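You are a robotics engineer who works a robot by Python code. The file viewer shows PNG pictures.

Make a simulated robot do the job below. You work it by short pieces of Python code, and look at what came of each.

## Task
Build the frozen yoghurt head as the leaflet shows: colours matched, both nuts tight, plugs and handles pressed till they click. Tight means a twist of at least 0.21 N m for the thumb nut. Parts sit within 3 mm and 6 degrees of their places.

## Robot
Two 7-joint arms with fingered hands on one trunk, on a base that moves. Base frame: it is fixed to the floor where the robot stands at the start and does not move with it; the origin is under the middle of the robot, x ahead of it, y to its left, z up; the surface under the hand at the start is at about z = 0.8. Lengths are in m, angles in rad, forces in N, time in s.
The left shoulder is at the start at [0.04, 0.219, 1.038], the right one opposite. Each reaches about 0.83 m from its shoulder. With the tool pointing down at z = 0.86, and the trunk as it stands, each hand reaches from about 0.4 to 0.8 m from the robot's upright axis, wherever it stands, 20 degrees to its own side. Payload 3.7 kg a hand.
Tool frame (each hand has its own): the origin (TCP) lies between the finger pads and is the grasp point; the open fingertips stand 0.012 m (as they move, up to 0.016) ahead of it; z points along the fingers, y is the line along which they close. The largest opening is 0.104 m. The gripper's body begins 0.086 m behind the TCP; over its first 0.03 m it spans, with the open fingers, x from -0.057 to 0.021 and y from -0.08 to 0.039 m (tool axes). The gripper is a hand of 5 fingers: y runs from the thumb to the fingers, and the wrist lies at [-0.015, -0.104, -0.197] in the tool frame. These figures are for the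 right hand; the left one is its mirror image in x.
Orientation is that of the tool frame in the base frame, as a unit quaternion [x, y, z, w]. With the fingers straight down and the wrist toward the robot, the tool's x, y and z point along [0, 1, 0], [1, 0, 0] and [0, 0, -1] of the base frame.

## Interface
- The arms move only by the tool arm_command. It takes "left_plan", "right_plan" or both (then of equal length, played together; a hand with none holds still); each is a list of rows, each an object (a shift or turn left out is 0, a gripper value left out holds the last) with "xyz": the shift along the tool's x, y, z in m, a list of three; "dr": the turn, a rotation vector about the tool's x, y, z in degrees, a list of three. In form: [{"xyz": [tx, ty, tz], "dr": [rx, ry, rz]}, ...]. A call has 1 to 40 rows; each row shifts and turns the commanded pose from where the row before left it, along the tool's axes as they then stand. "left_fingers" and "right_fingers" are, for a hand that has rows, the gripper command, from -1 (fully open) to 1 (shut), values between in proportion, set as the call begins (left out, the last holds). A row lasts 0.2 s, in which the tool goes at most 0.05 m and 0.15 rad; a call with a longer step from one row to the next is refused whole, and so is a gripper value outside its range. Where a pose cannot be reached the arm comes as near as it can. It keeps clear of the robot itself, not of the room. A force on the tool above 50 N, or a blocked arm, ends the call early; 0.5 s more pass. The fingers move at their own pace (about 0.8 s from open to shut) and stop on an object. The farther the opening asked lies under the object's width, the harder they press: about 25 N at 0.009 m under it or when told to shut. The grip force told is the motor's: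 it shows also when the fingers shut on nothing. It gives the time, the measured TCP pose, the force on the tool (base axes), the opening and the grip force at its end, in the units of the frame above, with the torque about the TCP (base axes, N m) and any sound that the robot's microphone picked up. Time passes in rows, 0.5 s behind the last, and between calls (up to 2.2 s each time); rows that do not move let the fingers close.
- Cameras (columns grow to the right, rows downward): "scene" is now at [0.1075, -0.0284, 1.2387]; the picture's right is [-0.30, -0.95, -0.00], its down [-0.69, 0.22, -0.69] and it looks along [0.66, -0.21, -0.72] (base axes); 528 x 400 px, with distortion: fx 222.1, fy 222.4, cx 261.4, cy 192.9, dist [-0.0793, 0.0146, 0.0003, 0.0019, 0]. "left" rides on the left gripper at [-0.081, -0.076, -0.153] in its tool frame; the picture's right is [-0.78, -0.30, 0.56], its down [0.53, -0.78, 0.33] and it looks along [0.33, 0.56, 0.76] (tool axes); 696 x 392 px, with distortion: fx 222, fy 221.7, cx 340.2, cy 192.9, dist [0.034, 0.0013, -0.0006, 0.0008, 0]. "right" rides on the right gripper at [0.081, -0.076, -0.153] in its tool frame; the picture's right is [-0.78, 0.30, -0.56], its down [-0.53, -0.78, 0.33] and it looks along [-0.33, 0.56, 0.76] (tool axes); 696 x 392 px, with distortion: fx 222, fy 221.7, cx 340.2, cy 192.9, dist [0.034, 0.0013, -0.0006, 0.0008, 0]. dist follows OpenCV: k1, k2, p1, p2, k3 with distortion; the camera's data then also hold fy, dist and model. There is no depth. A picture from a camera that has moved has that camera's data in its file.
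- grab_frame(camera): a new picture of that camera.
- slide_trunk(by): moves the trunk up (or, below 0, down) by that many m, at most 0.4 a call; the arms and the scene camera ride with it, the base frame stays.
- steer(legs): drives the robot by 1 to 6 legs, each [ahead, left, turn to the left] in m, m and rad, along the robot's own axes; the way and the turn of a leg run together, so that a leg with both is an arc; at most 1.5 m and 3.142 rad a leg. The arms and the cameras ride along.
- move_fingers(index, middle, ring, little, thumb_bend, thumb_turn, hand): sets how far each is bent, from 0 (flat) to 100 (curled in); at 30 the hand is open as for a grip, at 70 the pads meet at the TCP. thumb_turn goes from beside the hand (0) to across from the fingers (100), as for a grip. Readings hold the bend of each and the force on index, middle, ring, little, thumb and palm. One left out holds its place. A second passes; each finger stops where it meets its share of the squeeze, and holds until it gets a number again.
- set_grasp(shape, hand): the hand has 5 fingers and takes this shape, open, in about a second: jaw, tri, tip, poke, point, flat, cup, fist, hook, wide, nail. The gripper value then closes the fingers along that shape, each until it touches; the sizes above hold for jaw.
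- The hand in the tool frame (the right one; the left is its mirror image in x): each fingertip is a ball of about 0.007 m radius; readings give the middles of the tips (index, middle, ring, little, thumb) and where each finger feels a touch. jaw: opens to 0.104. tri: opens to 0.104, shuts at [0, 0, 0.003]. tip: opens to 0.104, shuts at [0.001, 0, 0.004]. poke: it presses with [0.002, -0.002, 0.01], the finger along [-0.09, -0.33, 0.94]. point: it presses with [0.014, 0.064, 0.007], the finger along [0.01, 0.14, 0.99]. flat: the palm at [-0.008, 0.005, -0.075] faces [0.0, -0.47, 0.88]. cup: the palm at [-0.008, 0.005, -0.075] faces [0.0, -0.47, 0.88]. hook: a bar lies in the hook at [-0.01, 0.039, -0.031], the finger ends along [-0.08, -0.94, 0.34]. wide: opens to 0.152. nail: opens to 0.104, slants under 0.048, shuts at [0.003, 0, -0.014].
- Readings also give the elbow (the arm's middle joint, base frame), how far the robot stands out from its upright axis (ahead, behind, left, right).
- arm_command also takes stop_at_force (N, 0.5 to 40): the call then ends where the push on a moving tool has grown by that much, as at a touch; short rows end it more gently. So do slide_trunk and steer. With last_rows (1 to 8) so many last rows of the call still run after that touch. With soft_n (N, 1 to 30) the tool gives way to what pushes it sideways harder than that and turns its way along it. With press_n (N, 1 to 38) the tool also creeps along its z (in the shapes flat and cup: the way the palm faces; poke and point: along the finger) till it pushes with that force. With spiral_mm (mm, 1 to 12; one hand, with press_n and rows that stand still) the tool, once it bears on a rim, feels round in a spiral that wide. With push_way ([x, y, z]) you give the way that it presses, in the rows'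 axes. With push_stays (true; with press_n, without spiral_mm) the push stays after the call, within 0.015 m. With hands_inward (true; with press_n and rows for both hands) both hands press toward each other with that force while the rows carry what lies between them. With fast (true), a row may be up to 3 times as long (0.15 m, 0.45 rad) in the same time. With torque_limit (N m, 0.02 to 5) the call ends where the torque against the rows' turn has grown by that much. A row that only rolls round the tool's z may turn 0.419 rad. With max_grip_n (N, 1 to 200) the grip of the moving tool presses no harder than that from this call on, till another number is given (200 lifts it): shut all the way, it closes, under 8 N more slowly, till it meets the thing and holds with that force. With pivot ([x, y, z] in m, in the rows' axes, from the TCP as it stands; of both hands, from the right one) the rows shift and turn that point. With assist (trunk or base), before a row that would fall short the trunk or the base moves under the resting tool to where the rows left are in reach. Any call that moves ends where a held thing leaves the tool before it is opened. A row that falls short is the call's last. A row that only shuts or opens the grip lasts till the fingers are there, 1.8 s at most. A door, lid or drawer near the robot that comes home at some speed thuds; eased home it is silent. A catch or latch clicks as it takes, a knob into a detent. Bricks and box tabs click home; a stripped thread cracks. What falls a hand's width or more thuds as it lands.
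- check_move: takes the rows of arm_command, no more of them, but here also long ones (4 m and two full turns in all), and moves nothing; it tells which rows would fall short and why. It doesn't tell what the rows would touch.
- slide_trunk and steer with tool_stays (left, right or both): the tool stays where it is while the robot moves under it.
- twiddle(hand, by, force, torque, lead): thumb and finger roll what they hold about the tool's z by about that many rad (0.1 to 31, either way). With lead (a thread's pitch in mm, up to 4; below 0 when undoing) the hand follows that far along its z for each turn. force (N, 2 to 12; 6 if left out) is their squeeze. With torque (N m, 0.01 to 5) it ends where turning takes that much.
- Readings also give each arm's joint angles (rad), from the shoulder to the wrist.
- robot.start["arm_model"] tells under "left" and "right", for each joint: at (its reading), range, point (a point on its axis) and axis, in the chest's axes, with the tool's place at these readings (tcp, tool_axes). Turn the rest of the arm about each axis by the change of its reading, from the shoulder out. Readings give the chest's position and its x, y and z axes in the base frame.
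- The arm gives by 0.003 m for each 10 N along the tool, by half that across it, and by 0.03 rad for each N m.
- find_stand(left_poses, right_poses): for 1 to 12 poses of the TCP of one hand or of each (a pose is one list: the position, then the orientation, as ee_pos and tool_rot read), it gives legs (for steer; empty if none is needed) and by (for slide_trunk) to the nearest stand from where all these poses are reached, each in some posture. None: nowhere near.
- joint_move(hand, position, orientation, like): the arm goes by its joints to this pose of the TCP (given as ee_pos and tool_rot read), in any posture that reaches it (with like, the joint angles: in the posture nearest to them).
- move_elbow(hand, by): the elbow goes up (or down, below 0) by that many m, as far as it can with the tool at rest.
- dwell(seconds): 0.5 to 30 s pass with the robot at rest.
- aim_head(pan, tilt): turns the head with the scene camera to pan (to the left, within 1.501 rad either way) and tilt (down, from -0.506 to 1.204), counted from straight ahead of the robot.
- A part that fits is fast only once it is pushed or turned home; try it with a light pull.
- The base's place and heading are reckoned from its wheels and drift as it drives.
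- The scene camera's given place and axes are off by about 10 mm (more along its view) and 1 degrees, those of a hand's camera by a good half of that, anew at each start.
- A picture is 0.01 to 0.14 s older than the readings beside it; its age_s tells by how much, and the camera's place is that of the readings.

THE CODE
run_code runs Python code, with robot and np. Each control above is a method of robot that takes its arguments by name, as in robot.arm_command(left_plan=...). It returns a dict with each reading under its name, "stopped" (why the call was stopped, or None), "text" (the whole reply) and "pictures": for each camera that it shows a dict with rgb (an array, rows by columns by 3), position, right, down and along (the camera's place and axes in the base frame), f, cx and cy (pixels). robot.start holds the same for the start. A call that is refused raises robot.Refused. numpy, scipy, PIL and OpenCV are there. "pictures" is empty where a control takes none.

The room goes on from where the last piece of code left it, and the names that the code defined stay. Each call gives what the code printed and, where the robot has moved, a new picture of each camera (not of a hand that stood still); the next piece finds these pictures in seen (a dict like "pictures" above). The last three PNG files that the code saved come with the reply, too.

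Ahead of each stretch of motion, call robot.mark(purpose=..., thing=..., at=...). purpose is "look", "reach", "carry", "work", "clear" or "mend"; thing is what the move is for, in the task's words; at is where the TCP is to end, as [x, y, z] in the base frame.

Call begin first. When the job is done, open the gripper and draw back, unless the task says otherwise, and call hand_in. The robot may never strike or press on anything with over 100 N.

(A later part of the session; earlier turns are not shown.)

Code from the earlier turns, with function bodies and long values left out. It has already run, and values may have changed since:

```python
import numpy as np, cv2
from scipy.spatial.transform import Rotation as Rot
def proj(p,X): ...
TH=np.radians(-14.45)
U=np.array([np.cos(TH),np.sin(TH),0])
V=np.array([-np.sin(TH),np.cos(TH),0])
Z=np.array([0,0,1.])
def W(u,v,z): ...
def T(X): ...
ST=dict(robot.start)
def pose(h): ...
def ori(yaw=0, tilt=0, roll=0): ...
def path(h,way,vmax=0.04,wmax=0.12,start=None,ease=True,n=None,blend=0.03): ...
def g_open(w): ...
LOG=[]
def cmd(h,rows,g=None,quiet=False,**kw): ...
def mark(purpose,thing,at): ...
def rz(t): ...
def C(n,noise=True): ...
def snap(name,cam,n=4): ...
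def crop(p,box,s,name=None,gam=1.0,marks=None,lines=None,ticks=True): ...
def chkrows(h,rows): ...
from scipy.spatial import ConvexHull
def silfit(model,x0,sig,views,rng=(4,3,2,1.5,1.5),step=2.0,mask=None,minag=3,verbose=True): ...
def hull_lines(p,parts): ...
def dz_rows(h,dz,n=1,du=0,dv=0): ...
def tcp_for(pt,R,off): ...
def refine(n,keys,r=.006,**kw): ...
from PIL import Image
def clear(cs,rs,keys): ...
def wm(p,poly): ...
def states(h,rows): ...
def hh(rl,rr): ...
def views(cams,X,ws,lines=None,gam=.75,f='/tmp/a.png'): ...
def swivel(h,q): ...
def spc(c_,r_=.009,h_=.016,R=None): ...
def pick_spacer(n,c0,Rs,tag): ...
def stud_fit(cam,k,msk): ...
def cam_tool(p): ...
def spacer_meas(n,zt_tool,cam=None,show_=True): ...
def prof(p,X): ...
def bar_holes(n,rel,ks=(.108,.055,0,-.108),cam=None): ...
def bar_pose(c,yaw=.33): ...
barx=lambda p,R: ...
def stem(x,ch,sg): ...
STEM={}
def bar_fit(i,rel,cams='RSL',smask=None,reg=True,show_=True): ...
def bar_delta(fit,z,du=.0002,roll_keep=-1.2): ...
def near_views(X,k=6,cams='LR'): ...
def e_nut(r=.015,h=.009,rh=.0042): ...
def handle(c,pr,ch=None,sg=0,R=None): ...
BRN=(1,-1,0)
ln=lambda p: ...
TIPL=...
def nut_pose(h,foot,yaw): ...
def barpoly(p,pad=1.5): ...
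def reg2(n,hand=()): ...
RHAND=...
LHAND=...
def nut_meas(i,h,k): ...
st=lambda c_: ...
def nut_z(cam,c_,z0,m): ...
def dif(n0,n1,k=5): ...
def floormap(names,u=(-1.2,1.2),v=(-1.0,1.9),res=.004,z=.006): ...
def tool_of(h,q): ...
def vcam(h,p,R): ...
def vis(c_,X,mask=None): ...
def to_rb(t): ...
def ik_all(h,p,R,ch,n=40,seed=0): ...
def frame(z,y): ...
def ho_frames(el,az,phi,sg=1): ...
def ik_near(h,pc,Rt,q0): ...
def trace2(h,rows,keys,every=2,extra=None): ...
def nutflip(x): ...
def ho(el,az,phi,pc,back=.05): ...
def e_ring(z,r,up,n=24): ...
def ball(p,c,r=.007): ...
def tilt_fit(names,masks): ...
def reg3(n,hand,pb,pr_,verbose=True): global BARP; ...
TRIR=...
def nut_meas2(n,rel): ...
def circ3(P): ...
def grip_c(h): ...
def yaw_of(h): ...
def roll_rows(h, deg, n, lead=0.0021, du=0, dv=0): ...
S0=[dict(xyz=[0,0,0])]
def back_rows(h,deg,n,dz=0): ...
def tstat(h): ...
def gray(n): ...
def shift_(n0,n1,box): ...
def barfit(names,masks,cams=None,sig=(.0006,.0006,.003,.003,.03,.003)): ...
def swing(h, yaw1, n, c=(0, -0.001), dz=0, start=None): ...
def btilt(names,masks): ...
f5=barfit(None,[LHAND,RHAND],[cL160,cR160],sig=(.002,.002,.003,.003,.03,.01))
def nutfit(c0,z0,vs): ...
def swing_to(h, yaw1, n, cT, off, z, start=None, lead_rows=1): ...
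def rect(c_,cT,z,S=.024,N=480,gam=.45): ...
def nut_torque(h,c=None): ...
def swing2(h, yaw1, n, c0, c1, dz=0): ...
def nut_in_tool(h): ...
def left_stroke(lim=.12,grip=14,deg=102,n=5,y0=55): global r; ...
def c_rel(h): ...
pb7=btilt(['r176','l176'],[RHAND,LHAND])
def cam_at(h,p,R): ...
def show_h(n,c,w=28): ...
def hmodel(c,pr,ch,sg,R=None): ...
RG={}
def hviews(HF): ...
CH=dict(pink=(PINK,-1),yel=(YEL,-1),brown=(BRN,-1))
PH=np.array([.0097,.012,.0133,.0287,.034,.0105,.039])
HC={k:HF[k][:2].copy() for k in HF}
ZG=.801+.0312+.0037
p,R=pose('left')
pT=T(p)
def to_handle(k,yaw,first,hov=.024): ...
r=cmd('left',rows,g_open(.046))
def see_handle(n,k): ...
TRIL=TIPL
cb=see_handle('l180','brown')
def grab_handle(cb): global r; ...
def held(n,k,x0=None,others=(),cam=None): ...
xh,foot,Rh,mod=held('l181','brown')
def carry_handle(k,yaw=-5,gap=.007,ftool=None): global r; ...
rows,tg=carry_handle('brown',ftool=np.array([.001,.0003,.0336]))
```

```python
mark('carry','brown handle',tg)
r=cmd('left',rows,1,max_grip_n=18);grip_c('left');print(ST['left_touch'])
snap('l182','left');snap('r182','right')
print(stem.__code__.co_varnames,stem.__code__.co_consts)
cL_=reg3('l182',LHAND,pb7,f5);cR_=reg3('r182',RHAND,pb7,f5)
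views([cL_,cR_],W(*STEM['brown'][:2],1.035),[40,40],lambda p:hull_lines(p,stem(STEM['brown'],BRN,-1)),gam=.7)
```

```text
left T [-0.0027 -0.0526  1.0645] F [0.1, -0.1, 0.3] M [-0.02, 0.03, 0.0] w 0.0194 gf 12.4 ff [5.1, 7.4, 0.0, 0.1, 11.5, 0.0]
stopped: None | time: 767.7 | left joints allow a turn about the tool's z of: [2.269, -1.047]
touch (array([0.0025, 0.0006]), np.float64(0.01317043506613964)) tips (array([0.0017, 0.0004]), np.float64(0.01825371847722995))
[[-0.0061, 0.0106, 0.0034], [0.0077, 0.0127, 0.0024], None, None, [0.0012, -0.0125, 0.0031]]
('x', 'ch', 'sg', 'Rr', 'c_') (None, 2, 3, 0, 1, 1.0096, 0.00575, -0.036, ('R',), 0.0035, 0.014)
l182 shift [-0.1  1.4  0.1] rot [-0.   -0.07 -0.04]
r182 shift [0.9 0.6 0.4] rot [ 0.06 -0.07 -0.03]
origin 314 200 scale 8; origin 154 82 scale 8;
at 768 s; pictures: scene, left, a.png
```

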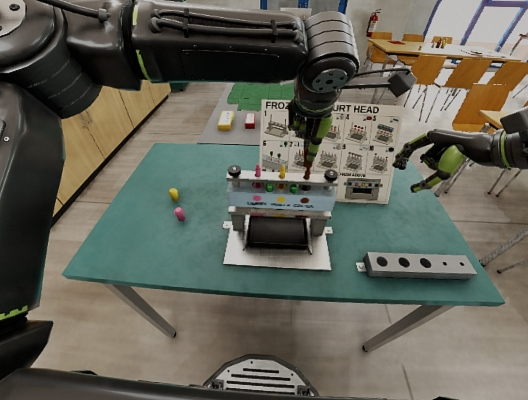

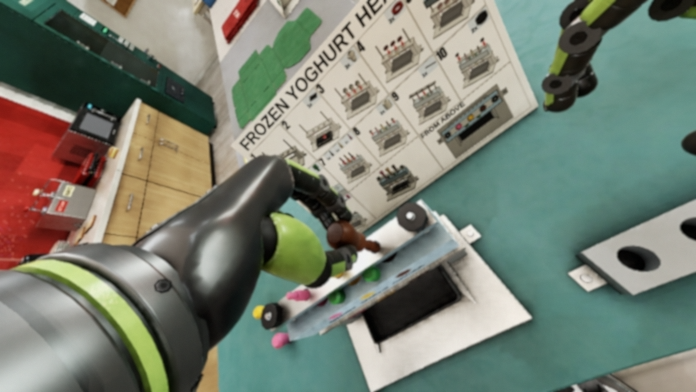

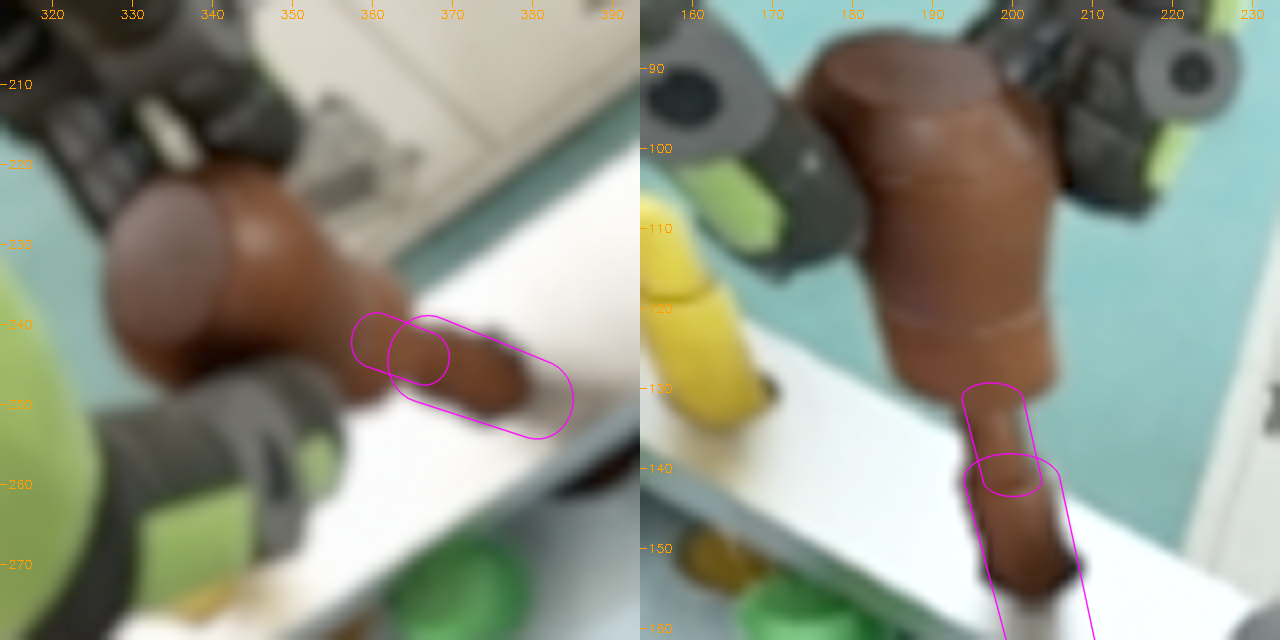

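```python
def stem2(x,ch,sg):
    # x: tip centre u,v, lean u, lean v ; only the part above the bar
    ax=U*x[2]+V*x[3]+Z;ax/=np.linalg.norm(ax);tip=W(x[0],x[1],1.0236);a=np.linspace(0,2*np.pi,24,endpoint=False);ring=np.c_[np.cos(a),np.sin(a),0*a]
    f=lambda *zr:np.vstack([tip+ax*z+ring*r_ for z,r_ in zr])
    return [(f((0,.0028),(-.0012,.0035),(-.014,.0035)),ch,sg),(f((-.014,.0053),(-.015,.00575),(-.0295,.00575)),ch,sg)]
def hole_mask(cam,c):
    a=np.linspace(0,2*np.pi,16,endpoint=False);P=np.array([W(c[0]+.0095*np.cos(t),c[1]+.0095*np.sin(t),.9938) for t in a]);return [[tuple(int(round(v)) for v in q) for q in proj(cam,P)]]
SV={'l178':RG['l178'],'l179':reg3('l179',LHAND,pb7,f5,verbose=False),'r179':reg3('r179',RHAND,pb7,f5,verbose=False),'r177':reg3('r177',RHAND,pb7,f5,verbose=False)}
TIP={}
for k in('brown','yel','pink'):
    s=STEM[k];vs=[wm(c_,hole_mask(c_,s)+(LHAND if c_['cam']=='left' else RHAND)) for c_ in SV.values()]
    TIP[k]=silfit(lambda x:stem2(x,*CH[k]),np.r_[s[0]-.001,s[1],0,0],np.r_[.002,.002,.02,.02],vs)
ims=[]
for k in TIP:
    row=[]
    for p in SV.values():
        uv=proj(p,W(*TIP[k][:2],1.01)).astype(int);w_=36;x0=int(np.clip(uv[0]-w_,0,696-2*w_));y0=int(np.clip(uv[1]-w_,0,392-2*w_));row.append(crop(p,(x0,y0,x0+2*w_,y0+2*w_),5,None,gam=.8,ticks=False,lines=hull_lines(p,stem2(TIP[k],*CH[k]))))
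    ims.append(np.hstack(row))
Image.fromarray(np.vstack(ims)).save('/tmp/b.png')
```

```text
fit [-0.0038 -0.0542  0.0002 -0.0071] 
  sd [0.0001 0.0001 0.0071 0.0068] pts 82 inl 56
fit [-0.0038  0.0012  0.0119 -0.0163] 
  sd [0.0001 0.0001 0.0101 0.0131] pts 44 inl 27
fit [-0.003   0.0573  0.0093 -0.0178] 
  sd [0.0001 0.0001 0.0083 0.007 ] pts 67 inl 37
at 768 s; pictures: b.png
```

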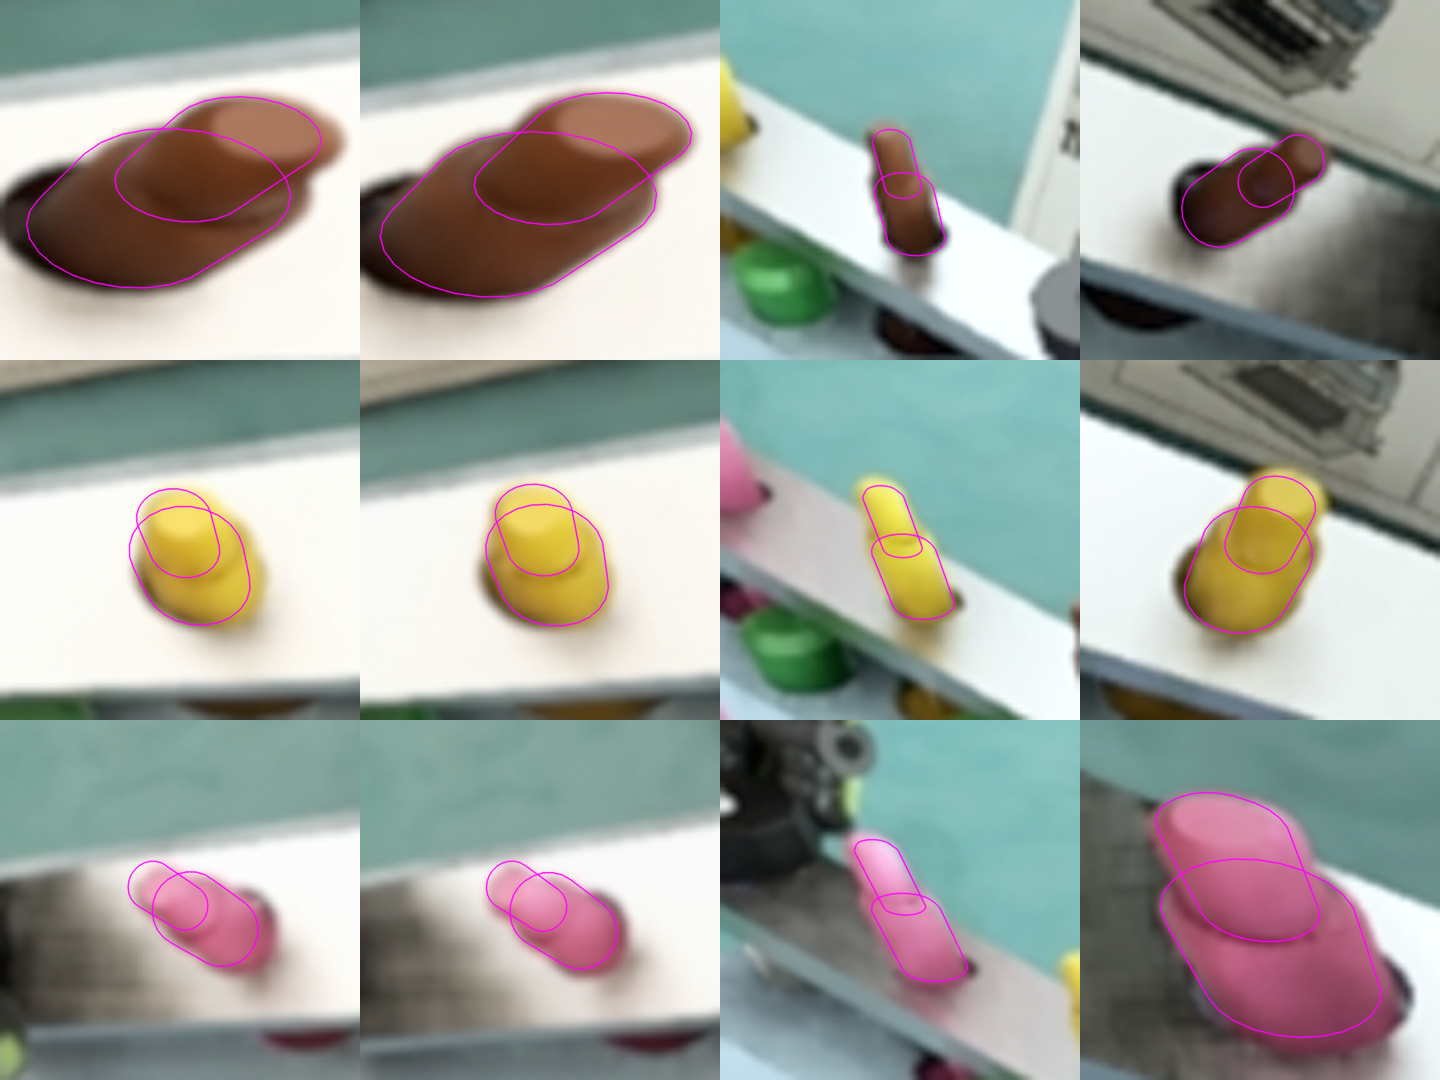

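```python
def stem2(x,ch,sg):
    ax=U*x[2]+V*x[3]+Z;ax/=np.linalg.norm(ax);tip=W(x[0],x[1],1.0236);a=np.linspace(0,2*np.pi,24,endpoint=False);ring=np.c_[np.cos(a),np.sin(a),0*a]
    f=lambda *zr:np.vstack([tip+ax*z+ring*r_ for z,r_ in zr])
    return [(f((0,.003),(-.0012,.0039),(-.014,.0039)),ch,sg),(f((-.014,.0054),(-.015,.0059),(-.0295,.0059)),ch,sg)]
def lean_R(a,b): return Rot.from_rotvec(V*a-U*b)
def pair_fit(k,cams,masks,gap0=.007):
    pt,Rt=cam_tool(cams[0]);c=pt+Rt.apply([*nut_in_tool('left'),.0026]);b=T(c)
    def mod(x):
        R_=lean_R(x[3],x[4]);foot=W(*x[:3])-R_.apply(Z)*.0312
        return hmodel(T(foot),PH,*CH[k],R=R_)+stem2(x[5:9],*CH[k])
    x0=np.r_[b,0,0,TIP[k][:2],0,0]
    x=silfit(mod,x0,np.r_[.001,.001,.0015,.06,.06,.0015,.0015,.012,.012],[wm(c_,m+hole_mask(c_,TIP[k])) for c_,m in zip(cams,masks)])
    R_=lean_R(x[3],x[4]);foot=W(*x[:3])-R_.apply(Z)*.0312
    print('band prior',np.round(b,4),'foot',np.round(T(foot),4),'lean deg',np.round(np.degrees(x[3:5]),1),'tip',np.round(x[5:7],4),'foot in tool',np.round(Rt.inv().apply(foot-pt),4))
    views(cams,W(x[5],x[6],1.037),[38]*len(cams),lambda p:hull_lines(p,mod(x)),gam=.7)
    return x,T(foot)
RM=[[(150,70),(185,70),(183,100),(181,118),(150,125)],[(198,70),(240,70),(240,112),(205,112),(204,96)]]
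xp,ft=pair_fit('brown',[cL_,cR_],[TRIL,RM])
```

```text
fit [-0.002  -0.0534  1.0611  0.0304 -0.0335 -0.0033 -0.053  -0.0023  0.0003] 
  sd [0.0003 0.0002 0.0003 0.0113 0.0093 0.0005 0.0006 0.0111 0.0115] pts 73 inl 64
band prior [-0.0019 -0.0521  1.0616] foot [-0.003  -0.0524  1.03  ] lean deg [ 1.7 -1.9] tip [-0.0033 -0.053 ] foot in tool [ 0.0012 -0.0004  0.0342]
origin 316 202 scale 8; origin 155 83 scale 8;
at 768 s; pictures: a.png
```

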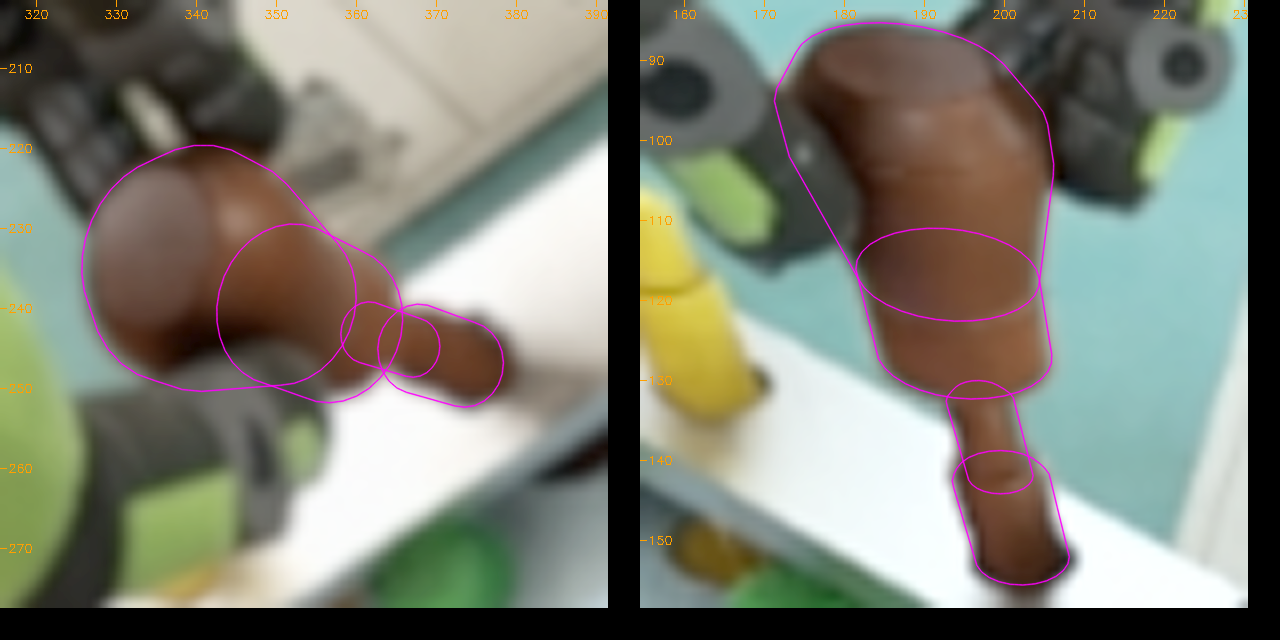

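```python
def slide_on(x,ft,kk=.75,F=3.5):
    global r
    p,R=pose('left');cam=cL_;pt,Rt=cam_tool(cam);f=Rt.inv().apply(W(*ft)-pt)   # foot in tool
    D=lean_R(-kk*x[3],-kk*x[4]);R2=D*R;foot=p+R.apply(f);d=W(x[5],x[6],1.0236+.0025)-W(*ft)
    p2=foot+d-R2.apply(f)
    rows=path('left',[(p2,R2)],n=2,ease=False)
    dz=R2.inv().apply(-Z*.0022);rows+=[dict(xyz=[float(v) for v in dz])]*8
    z0=T(p2)[2]-.0025
    r=cmd('left',rows,None,stop_at_force=F);print('depth on stem %.4f'%(z0-T(pose('left')[0])[2]),r.get('heard'));return z0
z0=slide_on(xp,ft)
snap('l183','left');snap('r183','right')
cL2=reg3('l183',LHAND,pb7,f5);cR2=reg3('r183',RHAND,pb7,f5)
views([cL2,cR2],W(*TIP['brown'][:2],1.03),[38,38],None,gam=.7)
```

```text
left T [-0.0041 -0.0539  1.061 ] F [-0.2, 0.4, 1.5] M [0.01, 0.04, 0.01] w 0.0197 gf 14.8 ff [7.2, 9.5, 0.1, 0.0, 14.2, 0.0]
stopped: stopped in row 4 (left hand): the force on the tool changed by as much as was asked; the commanded pose now lies on the row's line, as far along as the tool got | time: 769.1 | left joints allow a turn about the tool's z of: [2.443, -1.222] | stopped in row 4 (left hand): the force on the tool changed by as much as was asked; the commanded pose now lies on the row's line, as far along as the tool got
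depth on stem -0.0028 None
l183 shift [ 1.4  0.9 -0.1] rot [-0.04 -0.12 -0.06]
r183 shift [1.  0.5 0.5] rot [ 0.07 -0.05 -0.01]
origin 318 203 scale 8; origin 157 89 scale 8;
at 769 s; pictures: scene, a.png
```

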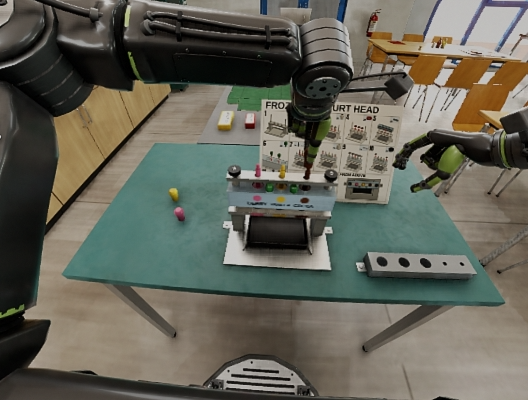

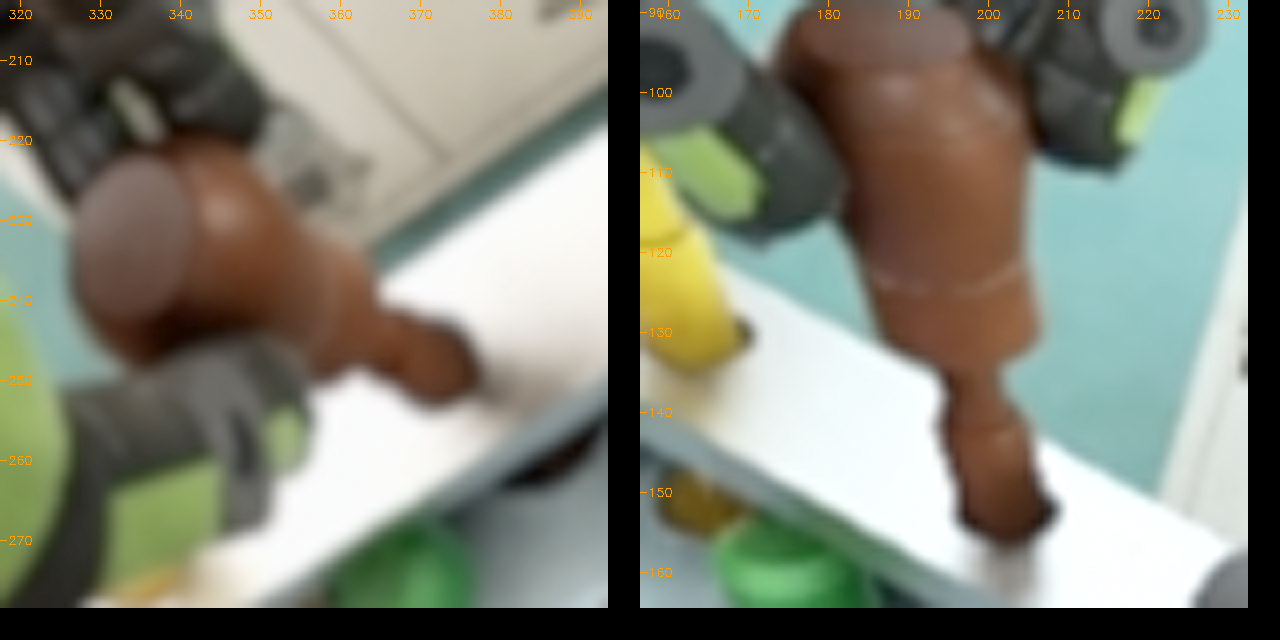

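```python
RM2=[[(150,70),(185,70),(183,105),(181,121),(150,128)],[(198,70),(240,70),(240,115),(205,115),(204,99)]]
xp2,ft2=pair_fit('brown',[cL2,cR2],[TRIL,RM2])
print(np.round(T(cam_tool(cL_)[0]),4),np.round(T(cam_tool(cL2)[0]),4))
r_=LOG[-1];print(r_['left_mean force'] if 'left_mean force' in r_ else None, r_['left_force'])
```

```text
fit [-0.0029 -0.0532  1.0591 -0.0201 -0.0051 -0.0039 -0.0549 -0.0005  0.0011] 
  sd [0.0004 0.0003 0.0004 0.0116 0.0102 0.0005 0.0007 0.0115 0.0117] pts 67 inl 54
band prior [-0.0031 -0.0504  1.059 ] foot [-0.0023 -0.053   1.0279] lean deg [-1.2 -0.3] tip [-0.0039 -0.0549] foot in tool [0.0014 0.0005 0.0338]
origin 316 201 scale 8; origin 156 84 scale 8; 
[-0.0025 -0.0537  1.0642] [-0.0036 -0.0534  1.0617]
None [-0.2, 0.4, 1.5]
at 769 s; pictures: a.png
```

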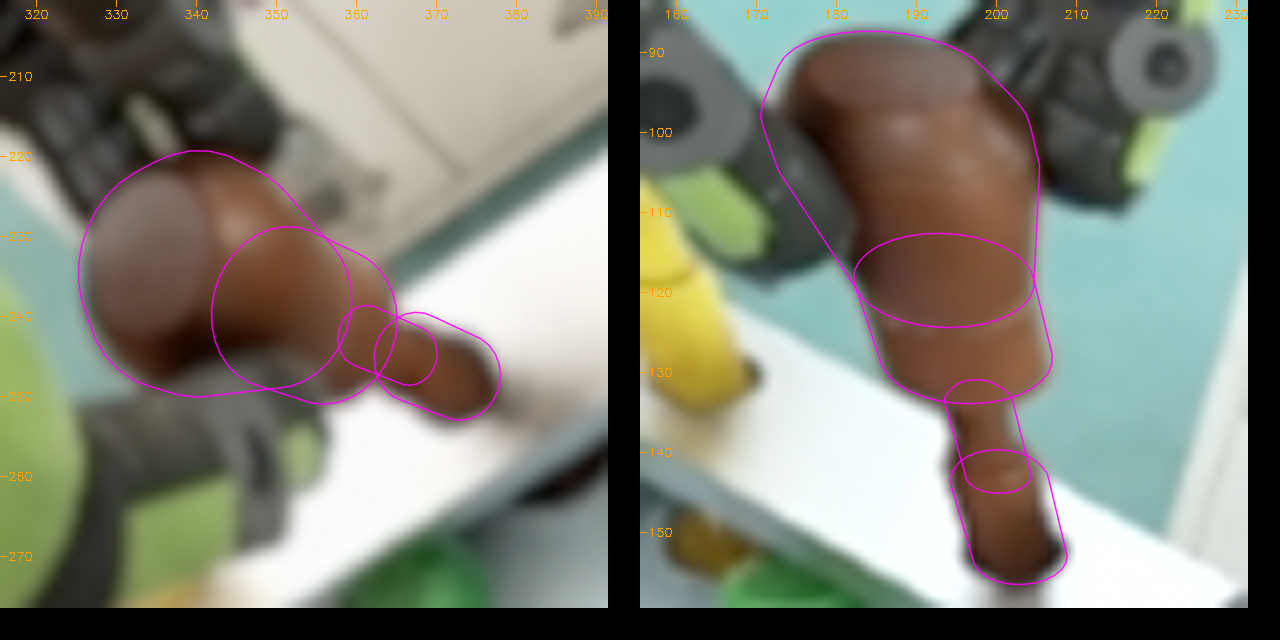

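```python
snap('s183','scene',8);refine('s183',[]);cS=reg3('s183',[[(285,60),(340,60),(340,168),(285,168)]],pb7,f5)
def stem3(x,ch,sg):
    ax=U*x[2]+V*x[3]+Z;ax/=np.linalg.norm(ax);tip=W(x[0],x[1],x[4]);a=np.linspace(0,2*np.pi,24,endpoint=False);ring=np.c_[np.cos(a),np.sin(a),0*a];L=x[4]-x[5]
    f=lambda *zr:np.vstack([tip+ax*z+ring*r_ for z,r_ in zr])
    return [(f((0,x[6]-.0009),(-.0012,x[6]),(-L,x[6])),ch,sg),(f((-L,x[7]-.0005),(-L-.001,x[7]),(.994-x[4],x[7])),ch,sg)]
for k,cams in(('yel',[cR2,cS,reg3('r176',RHAND,pb7,f5,verbose=False),reg3('l176',LHAND,pb7,f5,verbose=False)]),('pink',[cL2,cR2,cS,reg3('r176',RHAND,pb7,f5,verbose=False),reg3('l176',LHAND,pb7,f5,verbose=False)]),('brown',[reg3('r176',RHAND,pb7,f5,verbose=False),reg3('l176',LHAND,pb7,f5,verbose=False),SV['r179'],reg3('s179',[],pb7,f5,verbose=False)])):
    x=silfit(lambda x:stem3(x,*CH[k]),np.r_[TIP[k][:2],0,0,1.0236,1.0096,.0039,.0059],np.r_[.002,.002,.012,.012,.003,.003,.0005,.0005],[wm(c_,hole_mask(c_,TIP[k])) for c_ in cams])
views([cS],W(*TIP['brown'][:2],1.03),[20],lambda p:hull_lines(p,hmodel(ft2,PH,*CH['brown'],R=lean_R(*xp2[3:5]))+stem2(xp2[5:9],*CH['brown'])),gam=.7,f='/tmp/b.png')
views([cS],W(*TIP['brown'][:2],1.03),[20],None,gam=.7,f='/tmp/c.png')
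```

```text
s183 refined on 15 [ 0.1 -0.1 -0.1 -0.2  0.2  0.1]
s183 shift [-0.   0.3 -0.1] rot [-0.    0.07  0.01]
fit [-0.004   0.001   0.0038 -0.002   1.0252  1.0121  0.0038  0.0056] 
  sd [0.0001 0.0001 0.0079 0.0076 0.0002 0.0004 0.0001 0.0001] pts 76 inl 72
fit [-0.0041  0.0562  0.0025 -0.0039  1.025   1.0119  0.0039  0.0059] 
  sd [0.0001 0.0001 0.0077 0.0089 0.0002 0.0005 0.0001 0.0001] pts 98 inl 87
fit [-0.0041 -0.0541 -0.0103 -0.0065  1.0254  1.0116  0.0036  0.0054] 
  sd [0.0001 0.0001 0.0087 0.0085 0.0003 0.0007 0.0001 0.0001] pts 70 inl 68
origin 288 144 scale 16; 
origin 288 144 scale 16;
at 769 s; pictures: b.png, c.png
```

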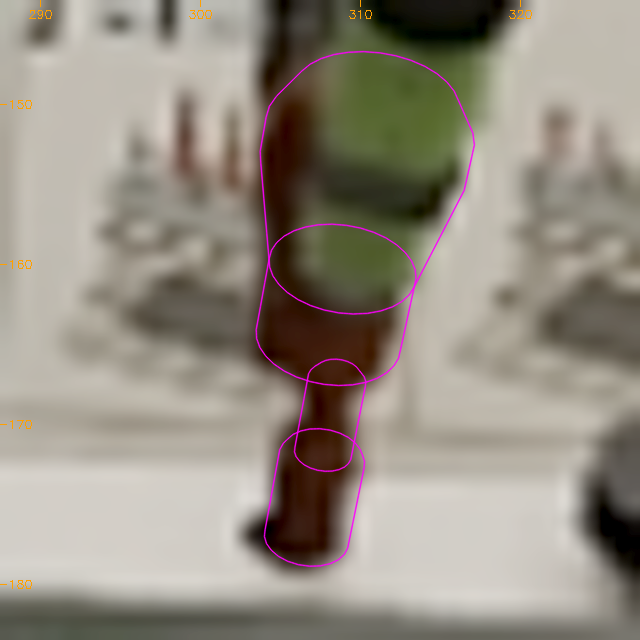

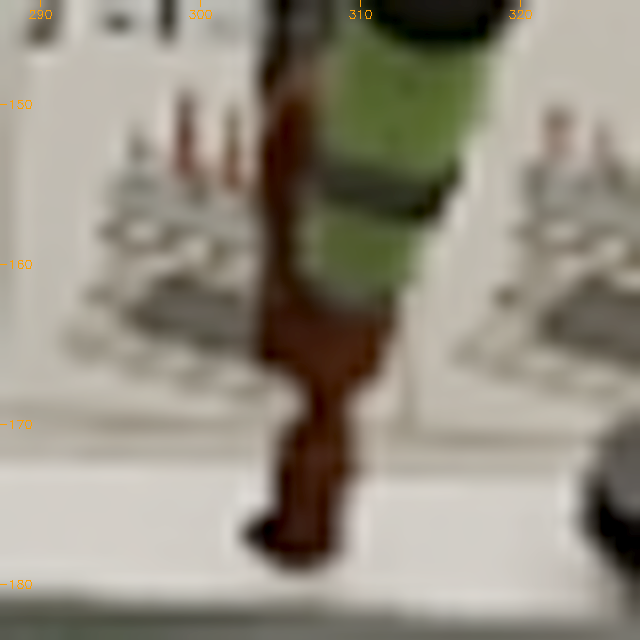

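```python
ZT=1.0252
TIP=dict(brown=np.array([-.0041,-.0541]),yel=np.array([-.004,.001]),pink=np.array([-.0041,.0562]))
def stem2(x,ch,sg): return stem3([*x[:4],ZT,1.0119,.0038,.0056],ch,sg)
def thumb_mask(cam,h='left'):
    # outline of the three fingers' last links as seen by another camera
    pt,Rt=cam_tool(cL2);out=[]
    for i in(0,1,4):
        f=np.array(ST[h+'_fingertips'][i]);sg=np.sign(f[1]);a=np.random.RandomState(0).randn(150,3);a/=np.linalg.norm(a,axis=1)[:,None]
        P=np.vstack([f+a*.0085,f+[0,sg*.02,-.025]+a*.012]);uv=proj(cam,pt+Rt.apply(P));out.append([tuple(int(round(v)) for v in q) for q in uv[ConvexHull(uv).vertices]])
    return out
def pair_fit(k,cams,zf=None):
    pt,Rt=cam_tool(cams[0]);c=pt+Rt.apply([*nut_in_tool('left'),.003]);b=T(c)
    def mod(x):
        R_=lean_R(x[3],x[4]);foot=W(*x[:3])-R_.apply(Z)*.0312
        return hmodel(T(foot),PH,*CH[k],R=R_)+stem2(x[5:9],*CH[k])
    if zf: b[2]=zf+.0312
    x0=np.r_[b,0,0,TIP[k][:2],0,0];masks=[TRIL]+[thumb_mask(c_) for c_ in cams[1:]]
    x=silfit(mod,x0,np.r_[.0012,.0012,.0006 if zf else .0015,.05,.05,.0008,.0008,.01,.01],[wm(c_,m+hole_mask(c_,TIP[k])) for c_,m in zip(cams,masks)])
    R_=lean_R(x[3],x[4]);foot=W(*x[:3])-R_.apply(Z)*.0312
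    print('band prior',np.round(b,4),'foot',np.round(T(foot),4),'lean deg',np.round(np.degrees(x[3:5]),1),'tip',np.round(x[5:7],4),'foot-tip mm',np.round((T(foot)[:2]-x[5:7])*1000,1),'foot in tool',np.round(Rt.inv().apply(foot-pt),4))
    views(cams,W(x[5],x[6],1.037),[38,38,19][:len(cams)],lambda p:hull_lines(p,mod(x)),gam=.7)
    return x,T(foot)
_=pair_fit('brown',[cL2,cR2,cS],zf=1.0257)
xp2,ft2=pair_fit('brown',[cL2,cR2,cS])
```

```text
fit [-0.0024 -0.0527  1.0581 -0.0167 -0.0066 -0.0039 -0.0544 -0.0001  0.0007] 
  sd [0.0003 0.0002 0.0003 0.0113 0.0102 0.0004 0.0005 0.0096 0.0097] pts 79 inl 68
band prior [-0.0031 -0.0504  1.0569] foot [-0.0018 -0.0525  1.0269] lean deg [-1.  -0.4] tip [-0.0039 -0.0544] foot-tip mm [2.1 2. ] foot in tool [0.0021 0.0009 0.0347]
origin 315 201 scale 8; origin 156 83 scale 8; origin 290 142 scale 16; 
fit [-0.0026 -0.0531  1.0587 -0.0144 -0.0092 -0.0039 -0.0544 -0.0002  0.0005] 
  sd [0.0002 0.0002 0.0003 0.011  0.0098 0.0004 0.0005 0.0096 0.0097] pts 80 inl 69
band prior [-0.0031 -0.0504  1.0586] foot [-0.0021 -0.0528  1.0275] lean deg [-0.8 -0.5] tip [-0.0039 -0.0544] foot-tip mm [1.8 1.6] foot in tool [0.0017 0.0006 0.0341]
origin 315 201 scale 8; origin 156 83 scale 8; origin 290 142 scale 16;
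at 769 s; pictures: a.png
```

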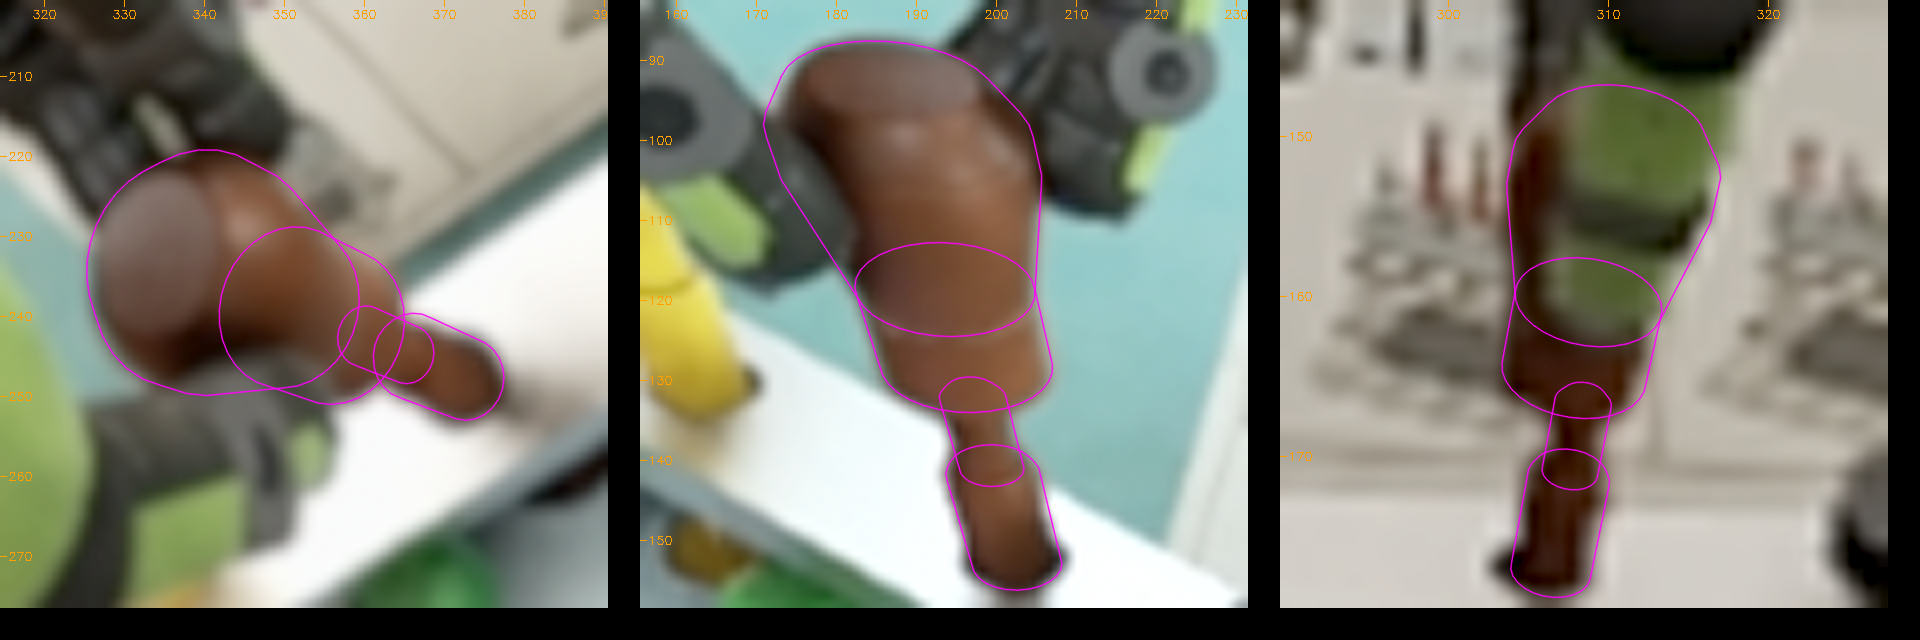

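```python
zc=T(pose('left')[0])[2]
rows=dz_rows('left',.0004,1,-.0017,-.0016)+dz_rows('left',-.016,7)
r=cmd('left',rows,None,stop_at_force=4);print('went down %.4f'%(zc-T(pose('left')[0])[2]),r.get('heard'))
snap('l184','left');snap('r184','right')
cL2=reg3('l184',LHAND,pb7,f5);cR2=reg3('r184',RHAND,pb7,f5)
views([cL2,cR2],W(*TIP['brown'][:2],1.03),[38,38],None,gam=.7)
```

```text
left T [-0.0043 -0.0546  1.0486] F [0.0, -0.5, 1.7] M [-0.02, -0.01, -0.01] w 0.0197 gf 18.0 ff [9.0, 10.6, 0.0, 0.1, 16.6, 0.0]
stopped: stopped in row 8 (left hand): the force on the tool changed by as much as was asked; the commanded pose now lies on the row's line, as far along as the tool got | time: 771.5 | left joints allow a turn about the tool's z of: [2.443, -1.222] | heard: snap | stopped in row 8 (left hand): the force on the tool changed by as much as was asked; the commanded pose now lies on the row's line, as far along as the tool got
went down 0.0124 snap
l184 shift [ 1.  -0.2 -0.2] rot [-0.02 -0.12 -0.06]
r184 shift [1.  0.5 0.3] rot [ 0.09 -0.05  0.  ]
origin 311 200 scale 8; origin 157 89 scale 8;
at 771 s; pictures: scene, left, a.png
```

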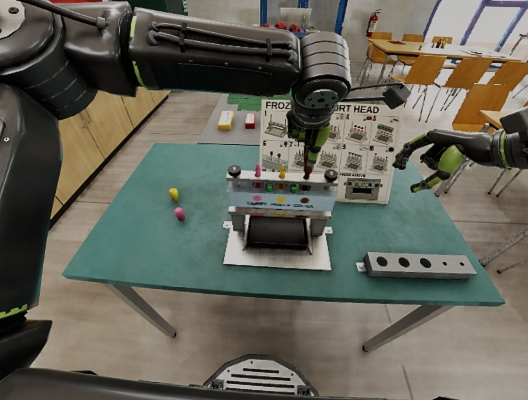

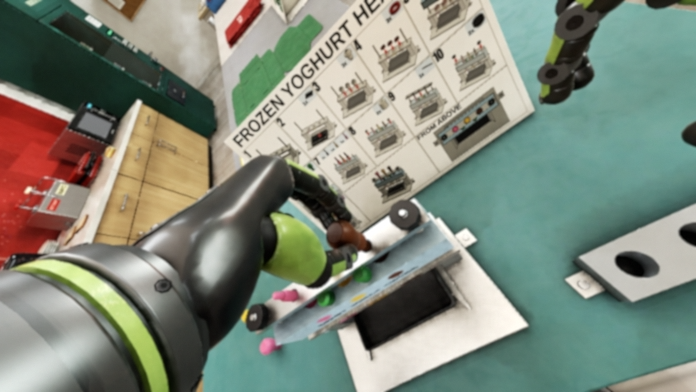

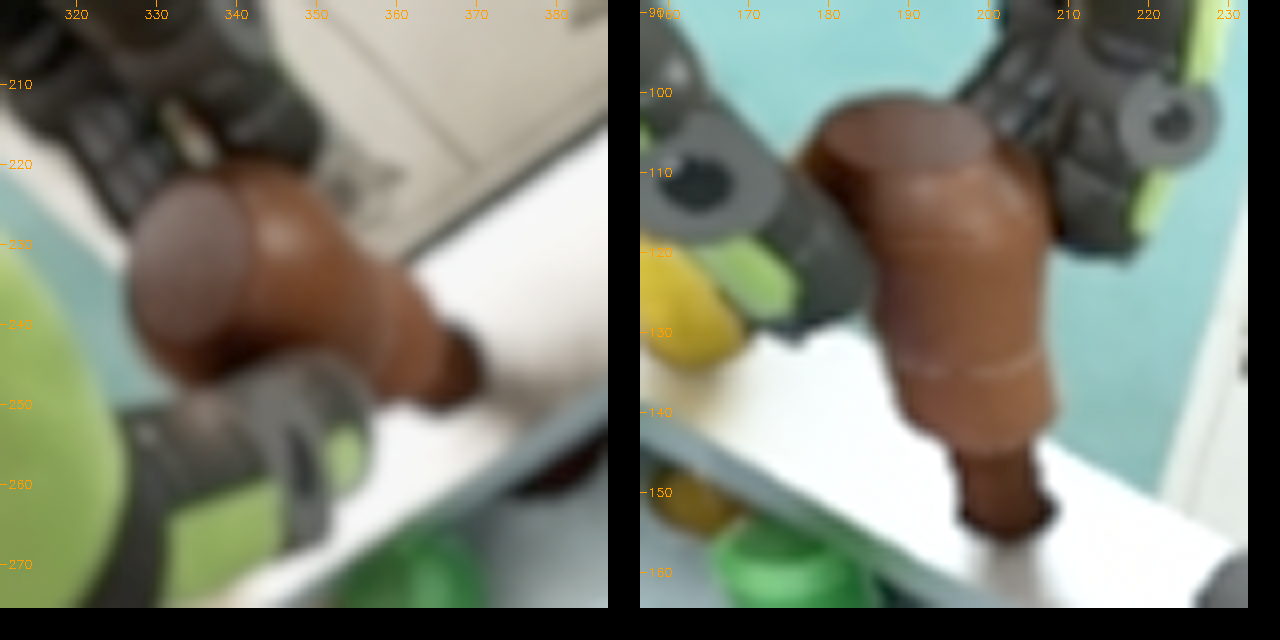

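```python
mark('work','brown handle',pose('left')[0])
zc=T(pose('left')[0])[2]
r=cmd('left',dz_rows('left',-.005,4),None,stop_at_force=9);print('went down %.4f'%(zc-T(pose('left')[0])[2]),r.get('heard'))
snap('r185','right');cR3=reg3('r185',RHAND,pb7,f5)
views([cR2,cR3],W(*TIP['brown'][:2],1.03),[38,38],None,gam=.7)
p,R=pose('left');pT=T(p)
def to_handle2(k,yaw,hov=.024):
    p,R=pose('left');pT=T(p);Rg=ori(yaw);tg=tcp_for((*HC[k],ZG),Rg,[0,-.001,0]);t=T(tg)
    way=[(W(pT[0],pT[1],1.078),R),(W(t[0]*.4,.19,1.07),Rg),(W(t[0]*.85,t[1]-.03,.985),Rg),(tg+Z*.07,Rg),(tg+Z*hov,Rg)]
    return S0+path('left',way,vmax=.038,wmax=.12,blend=.025),tg
rows,tg=to_handle2('yel',-5)
print(len(rows),chkrows('left',rows)[:200]);trace2('left',rows,['stems','nuts','block','handles','leaf'],every=2)
```

```text
left T [-0.0039 -0.0548  1.0481] F [-1.5, -0.1, 6.4] M [-0.01, 0.07, 0.0] w 0.0201 gf 17.9 ff [9.1, 10.8, 0.1, 0.1, 17.6, 0.1]
stopped: None | time: 772.4 | left joints allow a turn about the tool's z of: [2.443, -1.222]
went down 0.0005 None
r185 shift [0.9 0.6 0.6] rot [ 0.09 -0.06 -0.03]
origin 157 89 scale 8; origin 157 89 scale 8; 
17 every row is in reach
left fingertips at the last pose, as now bent (base frame): [[0.654, 0.23, 0.853], [0.662, 0.245, 0.854], [0.647, 0.267, 0.922], [0.65, 0.279, 0.928], [0.627, 0.248, 0.854]]
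0 [ 2.15  0.09 -1.78  1.6   1.48 -1.27  1.46] 0.0 [0.31 0.23 0.17] {'stems': (0.026, 12), 'nuts': (0.042, 15), 'block': (0.069, 18), 'handles': (0.364, 22), 'leaf': (0.183, 19)}
2 [ 2.19  0.17 -1.76  1.6   1.53 -1.3   1.38] 0.0 [0.3  0.25 0.18] {'stems': (0.05, 15), 'nuts': (0.08, 15), 'block': (0.098, 18), 'handles': (0.366, 22), 'leaf': (0.194, 19)}
4 [ 2.19  0.37 -1.79  1.72  1.51 -1.27  1.28] 0.0 [0.29 0.32 0.17] {'stems': (0.04, 12), 'nuts': (0.066, 12), 'block': (0.096, 12), 'handles': (0.315, 18), 'leaf': (0.182, 19)}
6 [ 2.18  0.57 -1.81  1.77  1.51 -1.26  1.14] 0.0 [0.27 0.37 0.16] {'stems': (0.066, 12), 'nuts': (0.046, 12), 'block': (0.094, 12), 'handles': (0.269, 12), 'leaf': (0.176, 16)}
8 [ 2.17  0.74 -1.84  1.78  1.51 -1.23  0.97] 0.0 [0.25 0.42 0.14] {'stems': (0.129, 12), 'nuts': (0.076, 12), 'block': (0.107, 15), 'handles': (0.23, 12), 'leaf': (0.191, 16)}
10 [ 2.1   0.86 -1.89  1.76  1.45 -1.14  0.84] 0.0 [0.23 0.45 0.11] {'stems': (0.17, 10), 'nuts': (0.121, 13), 'block': (0.128, 12), 'handles': (0.177, 12), 'leaf': (0.204, 16)}
12 [ 2.01  0.95 -1.93  1.69  1.42 -1.02  0.71] 0.0 [0.22 0.47 0.08] {'stems': (0.174, 10), 'nuts': (0.134, 10), 'block': (0.171, 13), 'handles': (0.129, 18), 'leaf': (0.232, 16)}
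14 [ 1.88  0.98 -1.98  1.64  1.34 -0.87  0.68] 0.0 [0.22 0.47 0.05] {'stems': (0.171, 10), 'nuts': (0.114, 10), 'block': (0.138, 10), 'handles': (0.063, 18), 'leaf': (0.246, 16)}
16 [ 1.78  0.97 -2.02  1.62  1.25 -0.76  0.74] 0.0 [0.23 0.47 0.03] {'stems': (0.167, 10), 'nuts': (0.105, 10), 'block': (0.113, 10), 'handles': (0.015, 12), 'leaf': (0.245, 17)}
min clearance 0.015 end [ 1.78  0.97 -2.02  1.62  1.25 -0.76  0.74]
at 772 s; pictures: scene, a.png
```

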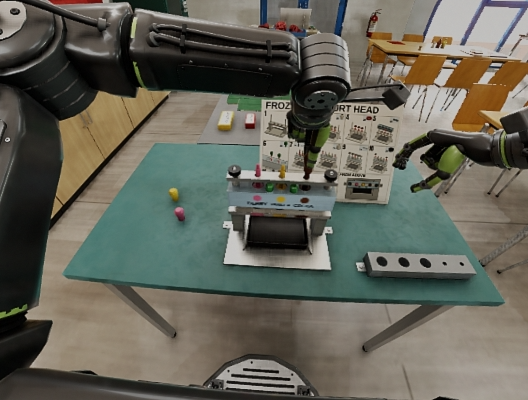

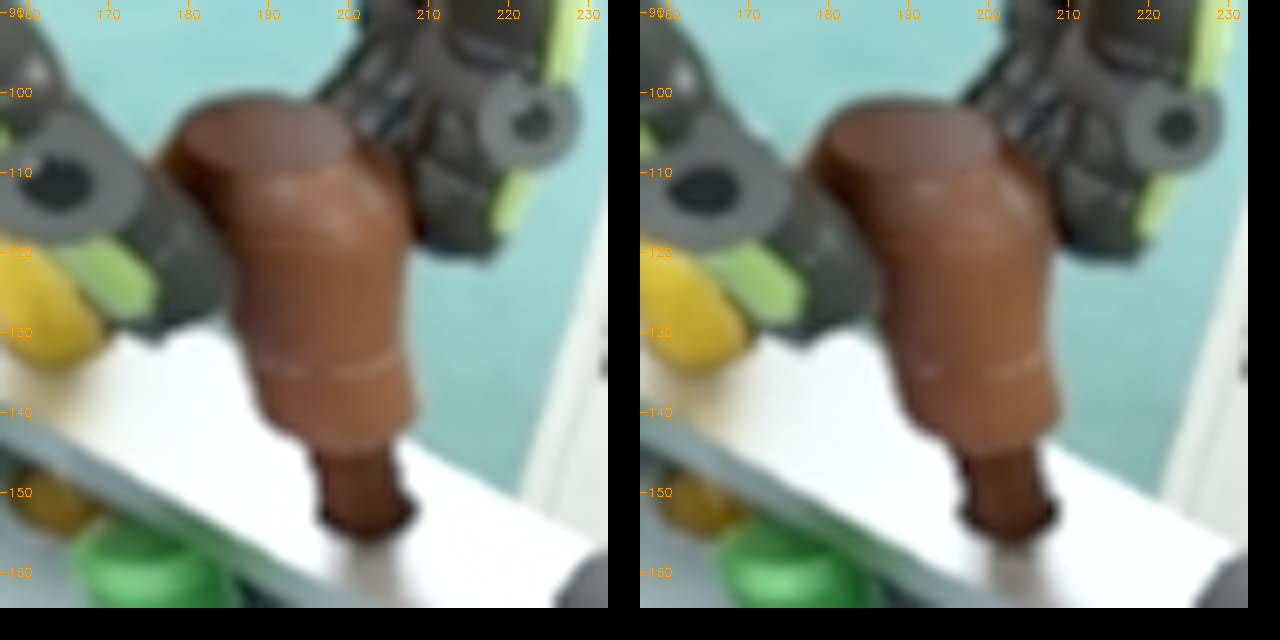

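```python
rows=dz_rows('left',.0045,1)+rows
mark('reach','yellow handle',tg)
r=cmd('left',rows,g_open(.046))
cb=see_handle('l186','yel')
snap('r186','right');snap('s186','scene');cR3=reg3('r186',RHAND,pb7,f5);refine('s186',[]);cS=reg3('s186',[],pb7,f5)
def seated(k,cams):
    def mod(x): return hmodel(x[:3],PH,*CH[k],R=lean_R(x[3],x[4]))
    x=silfit(mod,np.r_[TIP[k],1.012,0,0],np.r_[.001,.001,.003,.03,.03],cams);print(k,'foot',np.round(x[:3],4),'lean',np.round(np.degrees(x[3:]),1));return x,mod
x,mod=seated('brown',[cR3,cS])
views([cR3,cS],W(*TIP['brown'],1.025),[38,19],lambda p:hull_lines(p,mod(x)),gam=.7,f='/tmp/b.png')
```

```text
left T [0.0846 0.3365 0.8609] F [0.5, -1.2, 0.1] M [-0.02, 0.02, -0.02] w 0.0465 gf 0.1 ff [0.0, 0.0, 0.0, 0.1, 0.1, 0.1]
stopped: None | time: 776.8 | left joints allow a turn about the tool's z of: [1.745, -2.443]
fit [0.0861 0.3353] 
  sd [0.0001 0.0001] pts 37 inl 36
tcp [0.0841 0.3377 0.8612] band centre in tool [-0.0023  0.0023  0.029 ]
origin 317 194 scale 7; 
r186 shift [-0.2  0.7  0.2] rot [ 0.11 -0.01 -0.11]
s186 refined on 19 [-0.  -0.1 -0.1 -0.1  0.2 -0.1]
s186 shift [ 0.3  0.3 -0.4] rot [-0.04  0.03  0.06]
fit [-0.0041 -0.0543  1.0156 -0.0066  0.0126] 
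  sd [0.0003 0.0004 0.0003 0.0105 0.0131] pts 84 inl 78
brown foot [-0.0041 -0.0543  1.0156] lean [-0.4  0.7]
origin 159 93 scale 8; origin 290 147 scale 16;
at 777 s; pictures: scene, left, a.png, b.png
```

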